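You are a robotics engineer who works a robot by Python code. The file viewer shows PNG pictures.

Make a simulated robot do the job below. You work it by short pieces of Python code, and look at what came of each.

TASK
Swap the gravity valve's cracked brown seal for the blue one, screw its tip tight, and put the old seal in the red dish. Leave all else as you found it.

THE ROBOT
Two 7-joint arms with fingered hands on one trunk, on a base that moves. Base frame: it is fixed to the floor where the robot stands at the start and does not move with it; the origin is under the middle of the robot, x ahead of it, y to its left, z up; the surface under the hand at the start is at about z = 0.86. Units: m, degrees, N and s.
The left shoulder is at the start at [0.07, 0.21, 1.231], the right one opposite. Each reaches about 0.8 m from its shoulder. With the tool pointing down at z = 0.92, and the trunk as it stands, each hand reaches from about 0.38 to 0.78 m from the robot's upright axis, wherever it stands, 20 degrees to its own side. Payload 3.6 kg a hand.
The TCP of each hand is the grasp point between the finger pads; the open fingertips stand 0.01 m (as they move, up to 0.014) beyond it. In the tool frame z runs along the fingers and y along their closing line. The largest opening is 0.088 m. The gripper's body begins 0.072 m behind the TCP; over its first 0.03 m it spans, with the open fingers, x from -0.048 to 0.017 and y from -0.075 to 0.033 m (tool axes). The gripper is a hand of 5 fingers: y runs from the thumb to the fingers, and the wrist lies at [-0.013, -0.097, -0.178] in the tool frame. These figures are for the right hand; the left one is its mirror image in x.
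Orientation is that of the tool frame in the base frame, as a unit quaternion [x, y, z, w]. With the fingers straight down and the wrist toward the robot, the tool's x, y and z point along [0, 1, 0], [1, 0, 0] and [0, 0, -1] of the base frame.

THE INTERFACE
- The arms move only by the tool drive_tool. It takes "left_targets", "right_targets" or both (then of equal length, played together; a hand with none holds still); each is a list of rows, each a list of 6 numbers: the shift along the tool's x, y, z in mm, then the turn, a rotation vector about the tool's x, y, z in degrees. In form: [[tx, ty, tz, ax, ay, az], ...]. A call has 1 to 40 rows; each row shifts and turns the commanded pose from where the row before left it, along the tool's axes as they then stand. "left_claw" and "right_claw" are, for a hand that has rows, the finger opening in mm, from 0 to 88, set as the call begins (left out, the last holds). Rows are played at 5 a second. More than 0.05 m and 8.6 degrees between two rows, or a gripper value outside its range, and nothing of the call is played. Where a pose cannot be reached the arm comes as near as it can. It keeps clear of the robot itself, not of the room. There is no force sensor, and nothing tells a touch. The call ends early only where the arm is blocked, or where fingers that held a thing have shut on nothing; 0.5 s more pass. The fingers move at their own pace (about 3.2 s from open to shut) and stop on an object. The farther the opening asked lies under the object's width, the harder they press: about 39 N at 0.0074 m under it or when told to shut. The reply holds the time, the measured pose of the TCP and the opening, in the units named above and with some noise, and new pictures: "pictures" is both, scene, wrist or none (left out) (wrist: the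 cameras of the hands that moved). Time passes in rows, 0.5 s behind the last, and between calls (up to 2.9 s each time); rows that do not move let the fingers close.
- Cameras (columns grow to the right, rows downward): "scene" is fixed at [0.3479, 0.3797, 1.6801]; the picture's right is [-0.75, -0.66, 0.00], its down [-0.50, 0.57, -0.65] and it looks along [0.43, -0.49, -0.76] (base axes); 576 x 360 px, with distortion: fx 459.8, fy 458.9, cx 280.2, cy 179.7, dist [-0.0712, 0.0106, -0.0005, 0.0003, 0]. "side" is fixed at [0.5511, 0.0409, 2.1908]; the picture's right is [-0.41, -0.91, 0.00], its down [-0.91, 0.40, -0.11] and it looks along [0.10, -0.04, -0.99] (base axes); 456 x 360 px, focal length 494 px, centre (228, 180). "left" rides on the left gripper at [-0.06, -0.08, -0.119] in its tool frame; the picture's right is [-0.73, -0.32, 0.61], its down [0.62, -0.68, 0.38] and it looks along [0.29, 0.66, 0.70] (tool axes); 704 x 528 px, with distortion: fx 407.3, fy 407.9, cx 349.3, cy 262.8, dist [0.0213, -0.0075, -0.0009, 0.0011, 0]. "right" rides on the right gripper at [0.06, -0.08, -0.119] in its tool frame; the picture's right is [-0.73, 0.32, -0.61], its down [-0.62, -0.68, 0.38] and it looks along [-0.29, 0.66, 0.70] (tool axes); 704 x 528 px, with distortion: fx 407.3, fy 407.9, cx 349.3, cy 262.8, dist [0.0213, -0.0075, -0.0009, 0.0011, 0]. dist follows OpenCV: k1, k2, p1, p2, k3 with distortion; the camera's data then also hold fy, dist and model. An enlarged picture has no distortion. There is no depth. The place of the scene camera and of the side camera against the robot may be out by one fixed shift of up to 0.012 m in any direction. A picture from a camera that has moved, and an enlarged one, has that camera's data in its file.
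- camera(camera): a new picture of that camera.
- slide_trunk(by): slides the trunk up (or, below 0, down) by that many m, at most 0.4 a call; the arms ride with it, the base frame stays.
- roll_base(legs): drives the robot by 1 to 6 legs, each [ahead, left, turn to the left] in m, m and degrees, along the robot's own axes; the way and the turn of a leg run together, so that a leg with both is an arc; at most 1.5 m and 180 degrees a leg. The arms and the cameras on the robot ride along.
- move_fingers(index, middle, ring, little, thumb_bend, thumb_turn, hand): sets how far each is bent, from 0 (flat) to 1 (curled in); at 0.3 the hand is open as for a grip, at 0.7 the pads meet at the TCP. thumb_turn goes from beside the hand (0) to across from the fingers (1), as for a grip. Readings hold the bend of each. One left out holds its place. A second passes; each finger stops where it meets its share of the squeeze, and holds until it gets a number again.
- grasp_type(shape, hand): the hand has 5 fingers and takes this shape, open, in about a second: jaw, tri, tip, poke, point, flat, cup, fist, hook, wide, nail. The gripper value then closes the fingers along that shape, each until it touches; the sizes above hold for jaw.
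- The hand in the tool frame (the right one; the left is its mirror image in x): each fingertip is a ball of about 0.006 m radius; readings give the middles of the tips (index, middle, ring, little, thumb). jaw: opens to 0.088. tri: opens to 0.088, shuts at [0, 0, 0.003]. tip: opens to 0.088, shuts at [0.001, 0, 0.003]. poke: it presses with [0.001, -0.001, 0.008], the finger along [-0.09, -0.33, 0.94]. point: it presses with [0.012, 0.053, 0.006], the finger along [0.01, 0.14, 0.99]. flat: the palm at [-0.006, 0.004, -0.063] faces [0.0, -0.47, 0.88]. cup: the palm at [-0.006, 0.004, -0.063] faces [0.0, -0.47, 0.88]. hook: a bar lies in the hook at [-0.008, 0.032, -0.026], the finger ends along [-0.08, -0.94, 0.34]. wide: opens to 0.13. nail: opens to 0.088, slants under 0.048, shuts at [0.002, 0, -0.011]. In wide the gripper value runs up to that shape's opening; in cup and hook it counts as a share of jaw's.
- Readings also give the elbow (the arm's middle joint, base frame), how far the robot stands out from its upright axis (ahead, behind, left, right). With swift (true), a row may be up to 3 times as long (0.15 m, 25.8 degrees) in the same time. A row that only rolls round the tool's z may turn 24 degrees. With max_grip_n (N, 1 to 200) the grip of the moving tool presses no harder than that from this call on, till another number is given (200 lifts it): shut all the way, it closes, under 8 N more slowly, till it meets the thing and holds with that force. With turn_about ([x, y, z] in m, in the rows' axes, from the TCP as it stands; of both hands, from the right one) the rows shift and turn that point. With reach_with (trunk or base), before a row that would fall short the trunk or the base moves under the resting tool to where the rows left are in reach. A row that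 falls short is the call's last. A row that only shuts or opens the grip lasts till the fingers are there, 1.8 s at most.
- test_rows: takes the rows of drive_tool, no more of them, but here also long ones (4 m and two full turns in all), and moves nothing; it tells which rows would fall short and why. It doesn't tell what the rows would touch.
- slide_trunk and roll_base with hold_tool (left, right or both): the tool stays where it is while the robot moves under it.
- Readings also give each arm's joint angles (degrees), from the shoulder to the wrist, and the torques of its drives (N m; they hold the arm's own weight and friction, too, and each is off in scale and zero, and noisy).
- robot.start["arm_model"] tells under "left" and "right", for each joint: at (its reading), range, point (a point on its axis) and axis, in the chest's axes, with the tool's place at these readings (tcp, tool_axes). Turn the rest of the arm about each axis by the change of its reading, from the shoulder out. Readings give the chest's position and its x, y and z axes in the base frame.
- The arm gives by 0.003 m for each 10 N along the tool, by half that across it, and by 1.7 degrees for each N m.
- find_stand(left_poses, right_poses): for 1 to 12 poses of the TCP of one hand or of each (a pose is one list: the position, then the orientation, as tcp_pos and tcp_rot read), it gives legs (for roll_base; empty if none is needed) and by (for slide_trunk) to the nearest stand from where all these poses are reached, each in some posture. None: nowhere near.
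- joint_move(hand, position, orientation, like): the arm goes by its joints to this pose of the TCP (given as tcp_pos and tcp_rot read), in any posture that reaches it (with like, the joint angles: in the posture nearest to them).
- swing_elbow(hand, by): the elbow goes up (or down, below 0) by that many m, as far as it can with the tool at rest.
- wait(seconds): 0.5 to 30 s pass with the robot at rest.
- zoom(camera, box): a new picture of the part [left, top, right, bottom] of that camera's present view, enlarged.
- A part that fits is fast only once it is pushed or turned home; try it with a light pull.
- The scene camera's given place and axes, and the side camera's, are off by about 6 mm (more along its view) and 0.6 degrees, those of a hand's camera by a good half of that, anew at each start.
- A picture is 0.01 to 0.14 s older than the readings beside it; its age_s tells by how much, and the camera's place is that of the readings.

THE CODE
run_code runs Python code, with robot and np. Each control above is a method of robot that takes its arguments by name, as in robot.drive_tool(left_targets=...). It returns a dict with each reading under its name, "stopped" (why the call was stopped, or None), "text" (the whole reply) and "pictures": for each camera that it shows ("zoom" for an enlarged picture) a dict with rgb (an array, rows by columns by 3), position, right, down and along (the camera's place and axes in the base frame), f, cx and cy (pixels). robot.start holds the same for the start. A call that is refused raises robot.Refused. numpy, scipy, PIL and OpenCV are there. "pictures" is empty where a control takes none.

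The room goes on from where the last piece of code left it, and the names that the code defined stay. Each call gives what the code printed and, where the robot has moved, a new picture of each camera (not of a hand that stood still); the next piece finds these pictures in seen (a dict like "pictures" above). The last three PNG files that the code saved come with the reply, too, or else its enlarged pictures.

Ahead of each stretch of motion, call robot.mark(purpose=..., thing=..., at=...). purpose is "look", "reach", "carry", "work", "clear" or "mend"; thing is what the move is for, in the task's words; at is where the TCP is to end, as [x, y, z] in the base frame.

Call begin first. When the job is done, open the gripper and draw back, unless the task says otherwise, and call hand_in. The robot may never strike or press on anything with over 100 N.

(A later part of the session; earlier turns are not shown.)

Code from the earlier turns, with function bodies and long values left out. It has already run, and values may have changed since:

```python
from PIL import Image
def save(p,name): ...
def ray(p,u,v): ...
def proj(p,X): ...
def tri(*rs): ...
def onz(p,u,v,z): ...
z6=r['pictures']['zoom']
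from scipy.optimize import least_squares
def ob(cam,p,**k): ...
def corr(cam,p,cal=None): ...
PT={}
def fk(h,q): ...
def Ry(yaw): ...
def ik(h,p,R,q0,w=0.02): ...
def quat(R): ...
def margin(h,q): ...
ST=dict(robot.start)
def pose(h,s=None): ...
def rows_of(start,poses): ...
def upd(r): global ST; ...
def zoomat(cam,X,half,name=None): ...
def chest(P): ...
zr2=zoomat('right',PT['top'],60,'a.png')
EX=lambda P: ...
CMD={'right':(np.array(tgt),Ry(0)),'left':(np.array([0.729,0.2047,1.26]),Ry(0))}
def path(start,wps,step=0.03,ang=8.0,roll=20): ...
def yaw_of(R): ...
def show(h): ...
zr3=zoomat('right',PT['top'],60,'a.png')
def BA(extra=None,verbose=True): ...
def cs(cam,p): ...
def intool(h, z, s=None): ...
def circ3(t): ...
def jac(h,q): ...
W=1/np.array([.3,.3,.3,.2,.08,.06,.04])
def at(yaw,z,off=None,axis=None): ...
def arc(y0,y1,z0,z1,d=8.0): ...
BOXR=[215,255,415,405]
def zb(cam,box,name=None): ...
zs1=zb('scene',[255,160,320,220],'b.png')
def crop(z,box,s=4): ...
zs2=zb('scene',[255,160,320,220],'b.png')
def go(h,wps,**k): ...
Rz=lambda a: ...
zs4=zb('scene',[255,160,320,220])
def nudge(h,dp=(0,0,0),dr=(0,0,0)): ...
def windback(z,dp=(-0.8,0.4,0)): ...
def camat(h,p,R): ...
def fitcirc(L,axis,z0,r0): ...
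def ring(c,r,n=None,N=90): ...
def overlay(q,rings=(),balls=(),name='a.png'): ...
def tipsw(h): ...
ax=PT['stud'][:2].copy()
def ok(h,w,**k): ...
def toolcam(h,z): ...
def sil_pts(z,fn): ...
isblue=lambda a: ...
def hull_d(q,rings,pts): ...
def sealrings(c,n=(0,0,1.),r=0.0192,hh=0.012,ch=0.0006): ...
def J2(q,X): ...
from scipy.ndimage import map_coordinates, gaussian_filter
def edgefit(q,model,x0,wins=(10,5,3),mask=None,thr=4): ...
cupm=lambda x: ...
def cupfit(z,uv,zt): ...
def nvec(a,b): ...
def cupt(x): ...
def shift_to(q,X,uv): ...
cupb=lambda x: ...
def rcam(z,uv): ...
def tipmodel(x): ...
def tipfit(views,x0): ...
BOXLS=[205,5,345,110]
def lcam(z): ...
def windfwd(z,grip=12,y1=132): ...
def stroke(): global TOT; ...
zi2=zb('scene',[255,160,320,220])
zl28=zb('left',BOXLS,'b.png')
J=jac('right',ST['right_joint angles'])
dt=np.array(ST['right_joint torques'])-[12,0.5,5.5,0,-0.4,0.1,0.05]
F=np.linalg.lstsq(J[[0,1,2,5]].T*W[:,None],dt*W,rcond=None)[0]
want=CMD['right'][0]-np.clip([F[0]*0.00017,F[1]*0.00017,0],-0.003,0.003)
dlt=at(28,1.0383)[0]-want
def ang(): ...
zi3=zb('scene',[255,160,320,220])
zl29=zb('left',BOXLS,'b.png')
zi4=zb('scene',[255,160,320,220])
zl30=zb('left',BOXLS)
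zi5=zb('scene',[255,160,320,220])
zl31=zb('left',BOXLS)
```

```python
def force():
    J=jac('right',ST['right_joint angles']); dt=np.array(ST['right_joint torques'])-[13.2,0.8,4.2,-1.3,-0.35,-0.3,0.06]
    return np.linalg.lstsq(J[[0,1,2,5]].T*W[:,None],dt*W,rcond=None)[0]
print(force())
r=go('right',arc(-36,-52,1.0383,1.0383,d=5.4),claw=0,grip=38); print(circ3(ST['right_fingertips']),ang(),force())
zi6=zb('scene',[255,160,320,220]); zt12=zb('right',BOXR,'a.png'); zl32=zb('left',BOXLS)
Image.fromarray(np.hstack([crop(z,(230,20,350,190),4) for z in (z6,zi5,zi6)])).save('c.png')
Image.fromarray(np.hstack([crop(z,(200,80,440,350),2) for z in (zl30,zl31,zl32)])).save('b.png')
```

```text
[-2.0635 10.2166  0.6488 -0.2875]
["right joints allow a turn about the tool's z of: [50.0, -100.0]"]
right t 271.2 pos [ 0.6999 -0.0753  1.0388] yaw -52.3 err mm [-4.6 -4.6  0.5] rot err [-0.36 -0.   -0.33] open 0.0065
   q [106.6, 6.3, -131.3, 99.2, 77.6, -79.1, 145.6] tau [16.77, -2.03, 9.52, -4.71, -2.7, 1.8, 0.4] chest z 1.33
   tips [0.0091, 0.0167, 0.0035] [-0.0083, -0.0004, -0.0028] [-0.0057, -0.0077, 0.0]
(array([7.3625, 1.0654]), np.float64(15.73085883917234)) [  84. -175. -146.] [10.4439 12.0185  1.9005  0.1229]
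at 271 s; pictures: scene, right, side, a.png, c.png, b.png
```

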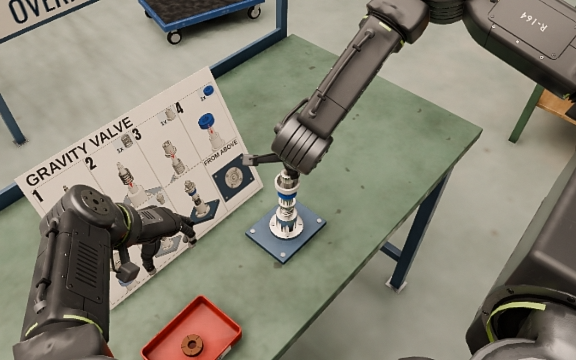

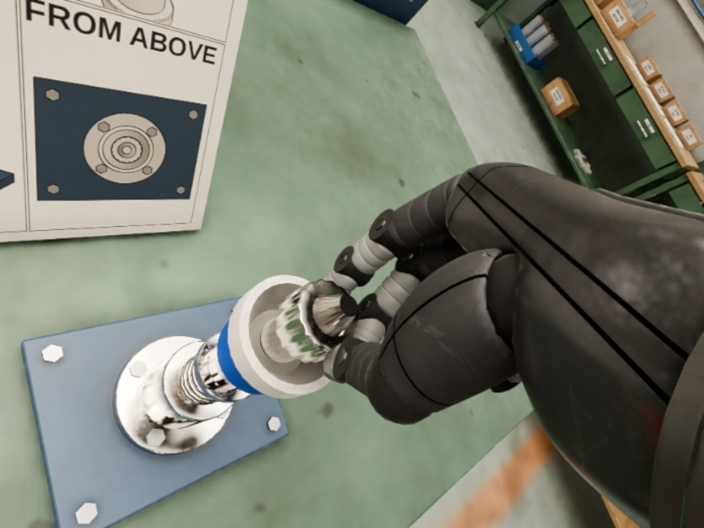

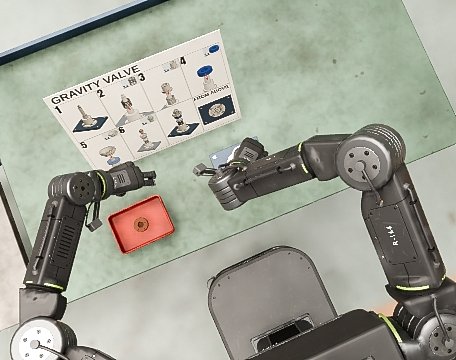

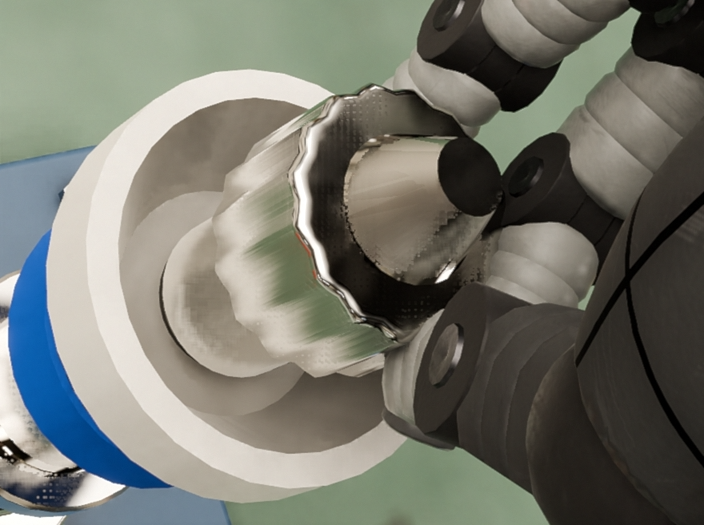

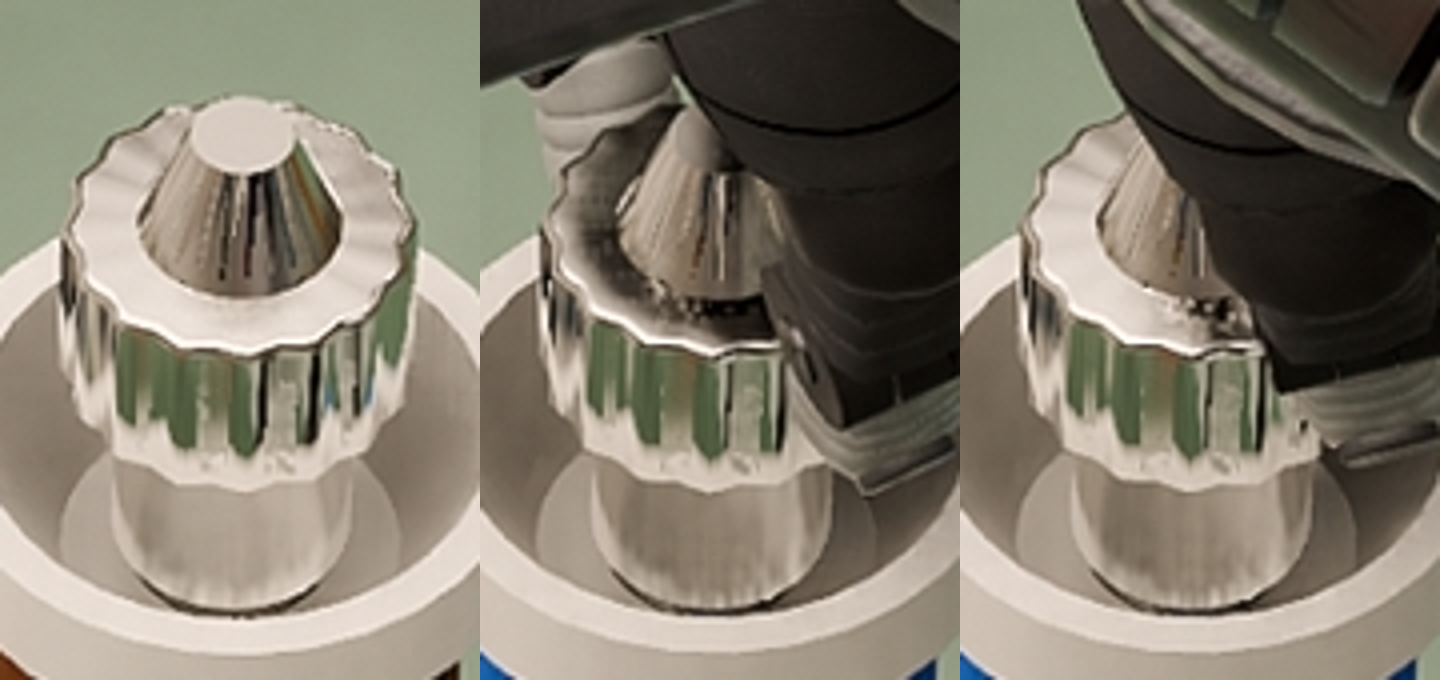

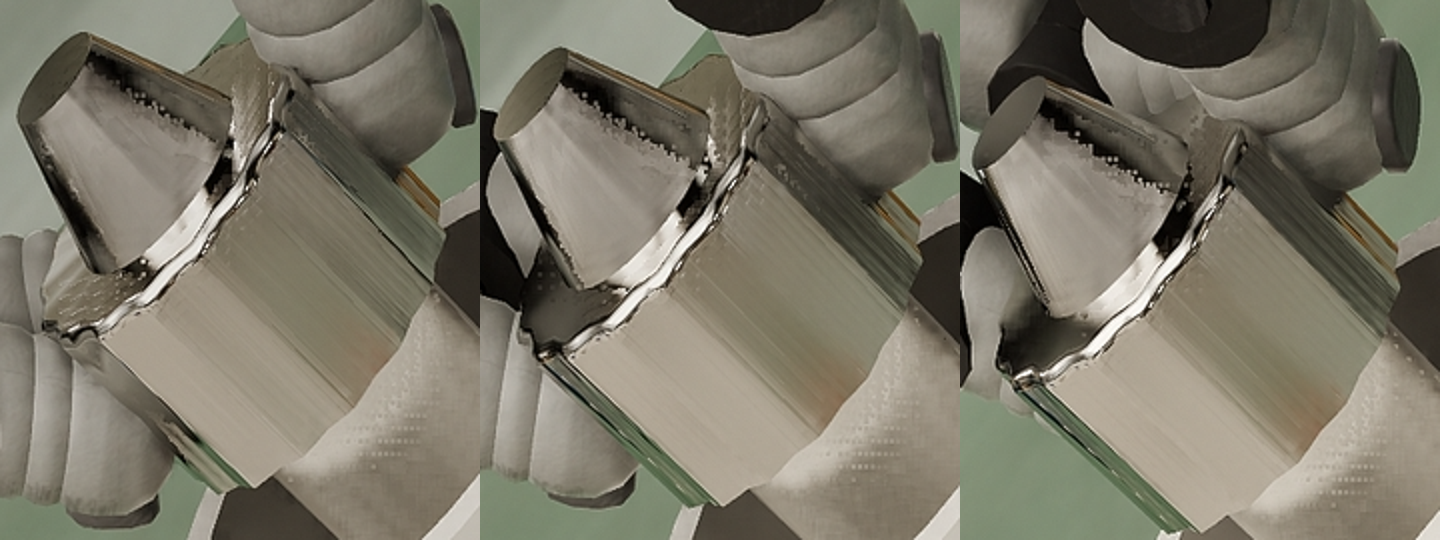

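```python
robot.mark(purpose='clear',thing="gravity valve's tip",at=[*ax,1.10])
pc=CMD['right'][0]
w=[(pc+[0,0,0.03],Ry(-52),0.012),(pc+[-0.005,-0.01,0.07],Ry(-36),0.02)]; ok('right',w)
r=go('right',w,claw=52,pre=2)
zi7=zb('scene',[255,160,320,220]); zl33=zb('left',BOXLS,'b.png'); zt13=zoomat('right',[*ax,1.04],60,'a.png')
Image.fromarray(np.hstack([crop(z,(200,20,380,260),3) for z in (z6,zi7)])).save('c.png')
def edge_y(z,xs,y0,y1):
    g=gaussian_filter(z['rgb'].astype(float).mean(2),0.6); out=[]
    for x_ in xs:
        d=np.abs(np.diff(g[y0:y1,x_])); j=d[1:-1].argmax()+1; out.append(y0+j+0.5*(d[j-1]-d[j+1])/(d[j-1]-2*d[j]+d[j+1]))
    return np.mean(out)
for n,z in dict(start=z6,open110=zs1,open200=zs4,t28=zi2,t_4=zi3,t_20=zi4,t_36=zi5,t_52=zi6,now=zi7).items(): print(n,round(edge_y(z,range(280,298),165,175),2))
```

```text
["right joints allow a turn about the tool's z of: [60.0, -80.0]"]
right t 274.7 pos [ 0.6989 -0.077   1.1092] yaw -35.9 err mm [-0.6  3.7  0.9] rot err [-0.2 -0.1  0.1] open 0.0525
   q [119.8, 12.3, -131.4, 110.8, 76.2, -72.6, 133.2] tau [12.47, 1.2, 4.04, -1.89, -0.37, -0.17, 0.05] chest z 1.3315
   tips [0.0071, 0.0325, 0.0036] [-0.0081, 0.0321, 0.0026] [0.0, -0.0336, 0.002]
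start 170.95
open110 169.8
open200 169.04
t28 170.69
t_4 170.81
t_20 170.87
t_36 170.89
t_52 170.87
now 170.88
at 275 s; pictures: scene, right, left, side, b.png, a.png, c.png
```

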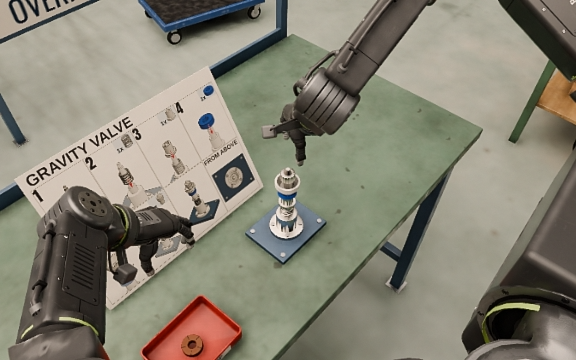

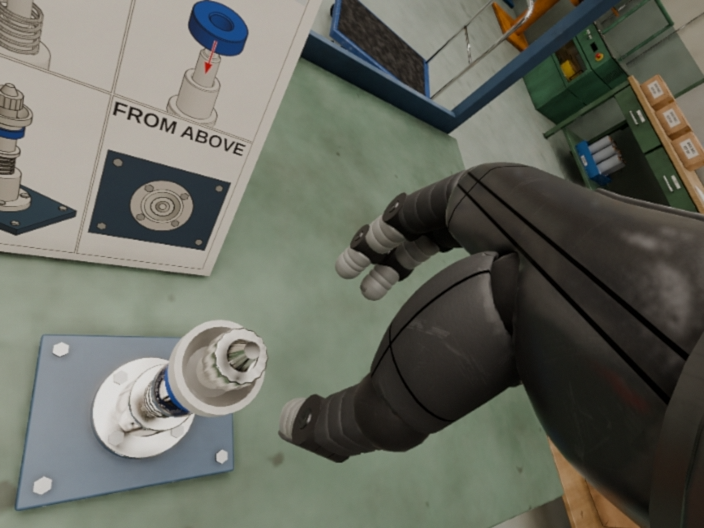

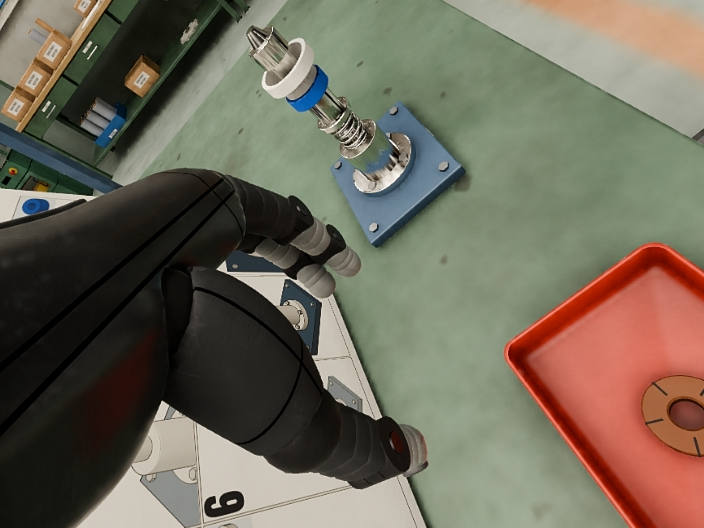

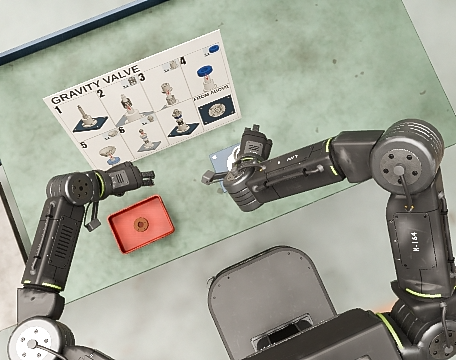

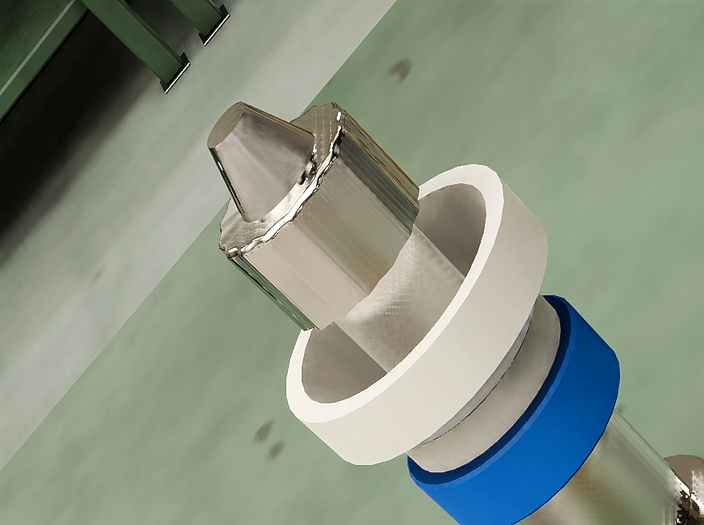

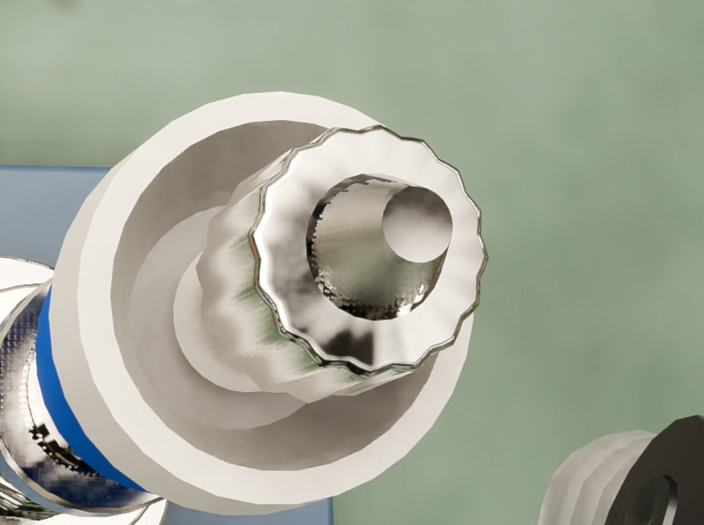

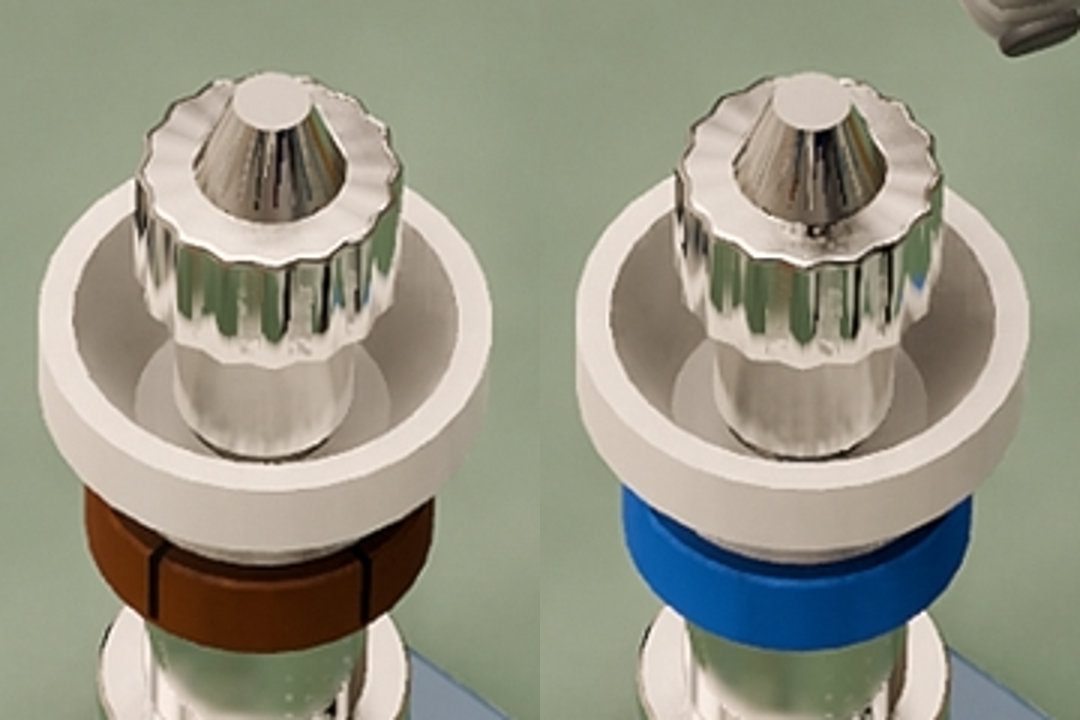

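```python
def reg(a,b,box,fn):
    A=gaussian_filter(fn(a['rgb'].astype(float)),0.7);B=gaussian_filter(fn(b['rgb'].astype(float)),0.7)
    yy,xx=np.mgrid[box[1]:box[3],box[0]:box[2]]
    s=least_squares(lambda x:(map_coordinates(B,[yy+x[1],xx+x[0]],order=3)*x[2]+x[3]-A[yy,xx]).ravel(),[0,0,1,0],loss='soft_l1',f_scale=3); return s.x[:2].round(3)
gray=lambda a:a.mean(2); grn=lambda a:a[...,1]-a[...,0]
for n,bx,fn in (('top back edge',(281,39,300,50),gray),('top back edge g',(281,39,300,50),grn),('top front edge',(280,57,301,66),gray),('whole tip',(243,40,338,112),gray),('card ref',(20,20,130,200),gray),('body ref',(215,290,250,350),gray)):
    print(n,reg(z6,zi7,bx,fn))
print('ref 136deg',reg(z6,zs2,(281,39,300,50),gray),reg(z6,zs2,(280,57,301,66),gray))
zt14=zoomat('right',PT['top'],30,'a.png')
def phase(z,r0,ns,cz,uv):
    q=cs('right',z); c=onz(q,*uv,cz); g=gaussian_filter(z['rgb'].astype(float),(0.7,0.7,0))
    a=np.radians(np.arange(0,360,1.)); rs=np.linspace(r0*0.88,r0*1.12,120); R_=[]
    for t in a:
        u=proj(q,c+np.outer(rs,[np.cos(t),np.sin(t),0])); v=np.stack([map_coordinates(g[...,k],[u[:,1],u[:,0]],order=1) for k in range(3)],1)
        d=np.linalg.norm(v-v[0],axis=1); j=np.argmax(np.linalg.norm(v[8:]-v[:-8],axis=1))+4; lo,hi=max(j-14,0),min(j+14,119); w_=np.abs(np.diff(d[lo:hi]))**2; R_.append((rs[lo:hi-1]*w_).sum()/w_.sum())
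    R_=np.array(R_)*1000; out={}
    for n in ns:
        A=np.stack([np.ones(360)]+[f(k*a) for k in(1,2,3,n) for f in(np.cos,np.sin)],1)
        x=least_squares(lambda x:A@x-R_,np.linalg.lstsq(A,R_,rcond=None)[0],loss='cauchy',f_scale=0.02).x
        out[n]=(round(np.hypot(*x[-2:]),4),round(np.degrees(np.arctan2(x[-1],x[-2]))/n%(360/n),1))
    return round(x[0],2),out
ns=(16,18,20,24,28,32)
print(phase(zr3,0.0038,ns,1.0555,(330.5,258))); print(phase(zr2,0.0038,ns,1.0555,(355.5,260.5))); print(phase(zt13,0.0038,ns,1.0555,(417.5,225)))
```

```text
top back edge [-0.586 -0.138]
top back edge g [0.254 0.009]
top front edge [-0.175  0.006]
whole tip [-0.028 -0.006]
card ref [-0.007 -0.009]
body ref [-0.016  0.002]
ref 136deg [-1.509 -1.267] [ 0.971 -1.25 ]
(np.float64(4.02), {16: (np.float64(0.0016), np.float64(20.4)), 18: (np.float64(0.0013), np.float64(12.5)), 20: (np.float64(0.0032), np.float64(8.2)), 24: (np.float64(0.0116), np.float64(12.8)), 28: (np.float64(0.0021), np.float64(5.1)), 32: (np.float64(0.0014), np.float64(5.9))})
(np.float64(4.01), {16: (np.float64(0.0025), np.float64(15.2)), 18: (np.float64(0.0033), np.float64(18.7)), 20: (np.float64(0.0027), np.float64(17.8)), 24: (np.float64(0.0089), np.float64(11.9)), 28: (np.float64(0.0037), np.float64(10.5)), 32: (np.float64(0.0037), np.float64(4.4))})
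(np.float64(4.01), {16: (np.float64(0.0022), np.float64(22.4)), 18: (np.float64(0.0007), np.float64(11.4)), 20: (np.float64(0.0038), np.float64(17.6)), 24: (np.float64(0.0091), np.float64(7.6)), 28: (np.float64(0.0025), np.float64(0.6)), 32: (np.float64(0.0018), np.float64(2.4))})
at 275 s; pictures: a.png
```

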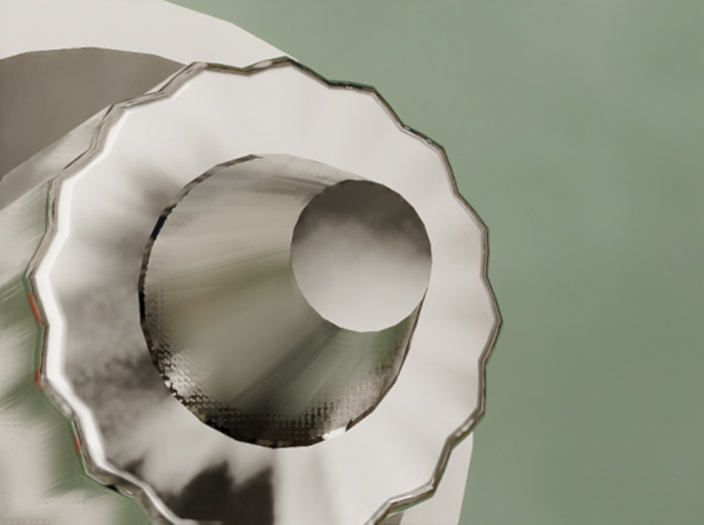

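```python
w=[([0.68,-0.27,1.15],Ry(10),0.03)]; ok('right',w)
robot.mark(purpose='clear',thing="gravity valve",at=[0.68,-0.27,1.15])
r=go('right',w,claw=88)
zf=zb('side',[85,115,315,275],'a.png'); zf2=zb('scene',[120,150,400,360],'b.png')
```

```text
["right joints allow a turn about the tool's z of: [90.0, -110.0]"]
right t 276.8 pos [ 0.6803 -0.2672  1.1519] yaw 10.0 err mm [0.3 2.8 1.9] rot err [ 0.01 -0.16 -0.02] open 0.0877
   q [120.7, 73.2, -124.4, 125.5, 65.6, -54.1, 50.7] tau [8.47, -4.07, 5.54, -0.08, -0.43, 0.26, 0.1] chest z 1.3309
   tips [0.0076, 0.0486, 0.003] [-0.0077, 0.0505, 0.0035] [0.0001, -0.05, 0.001]
at 277 s; pictures: scene, right, side, a.png, b.png
```

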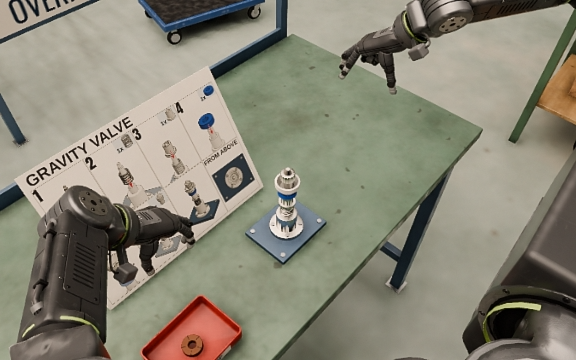

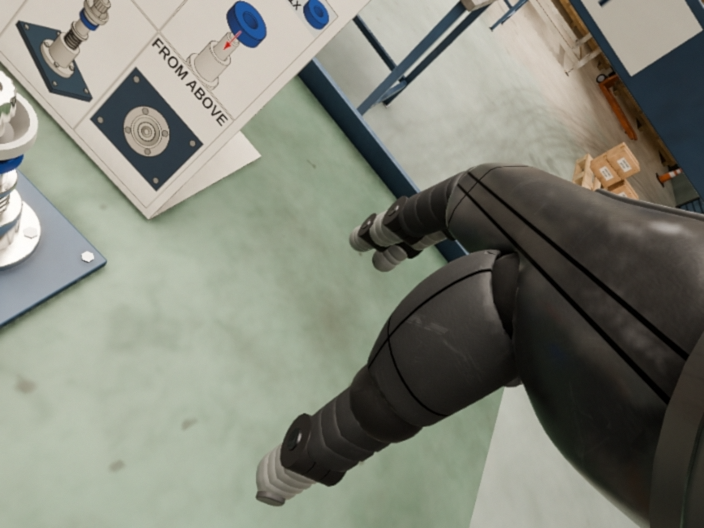

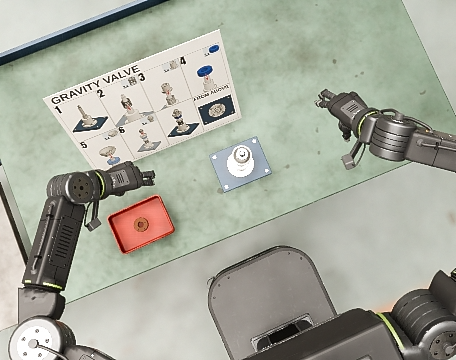

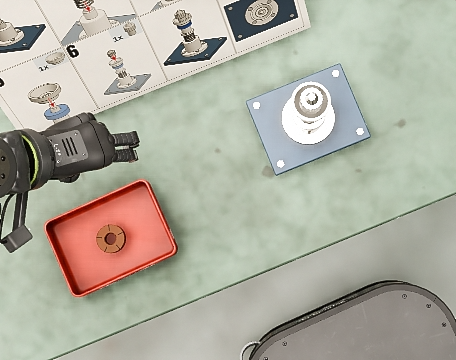

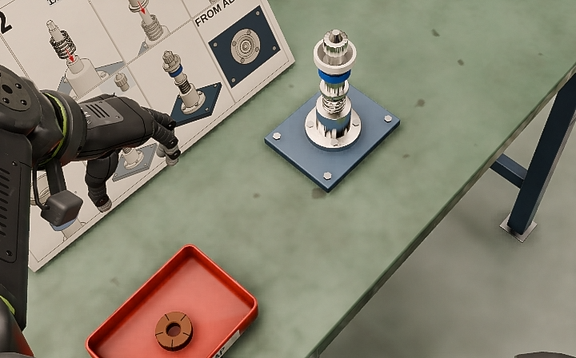

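Request:
hand_in()

```text
Handed in.
```

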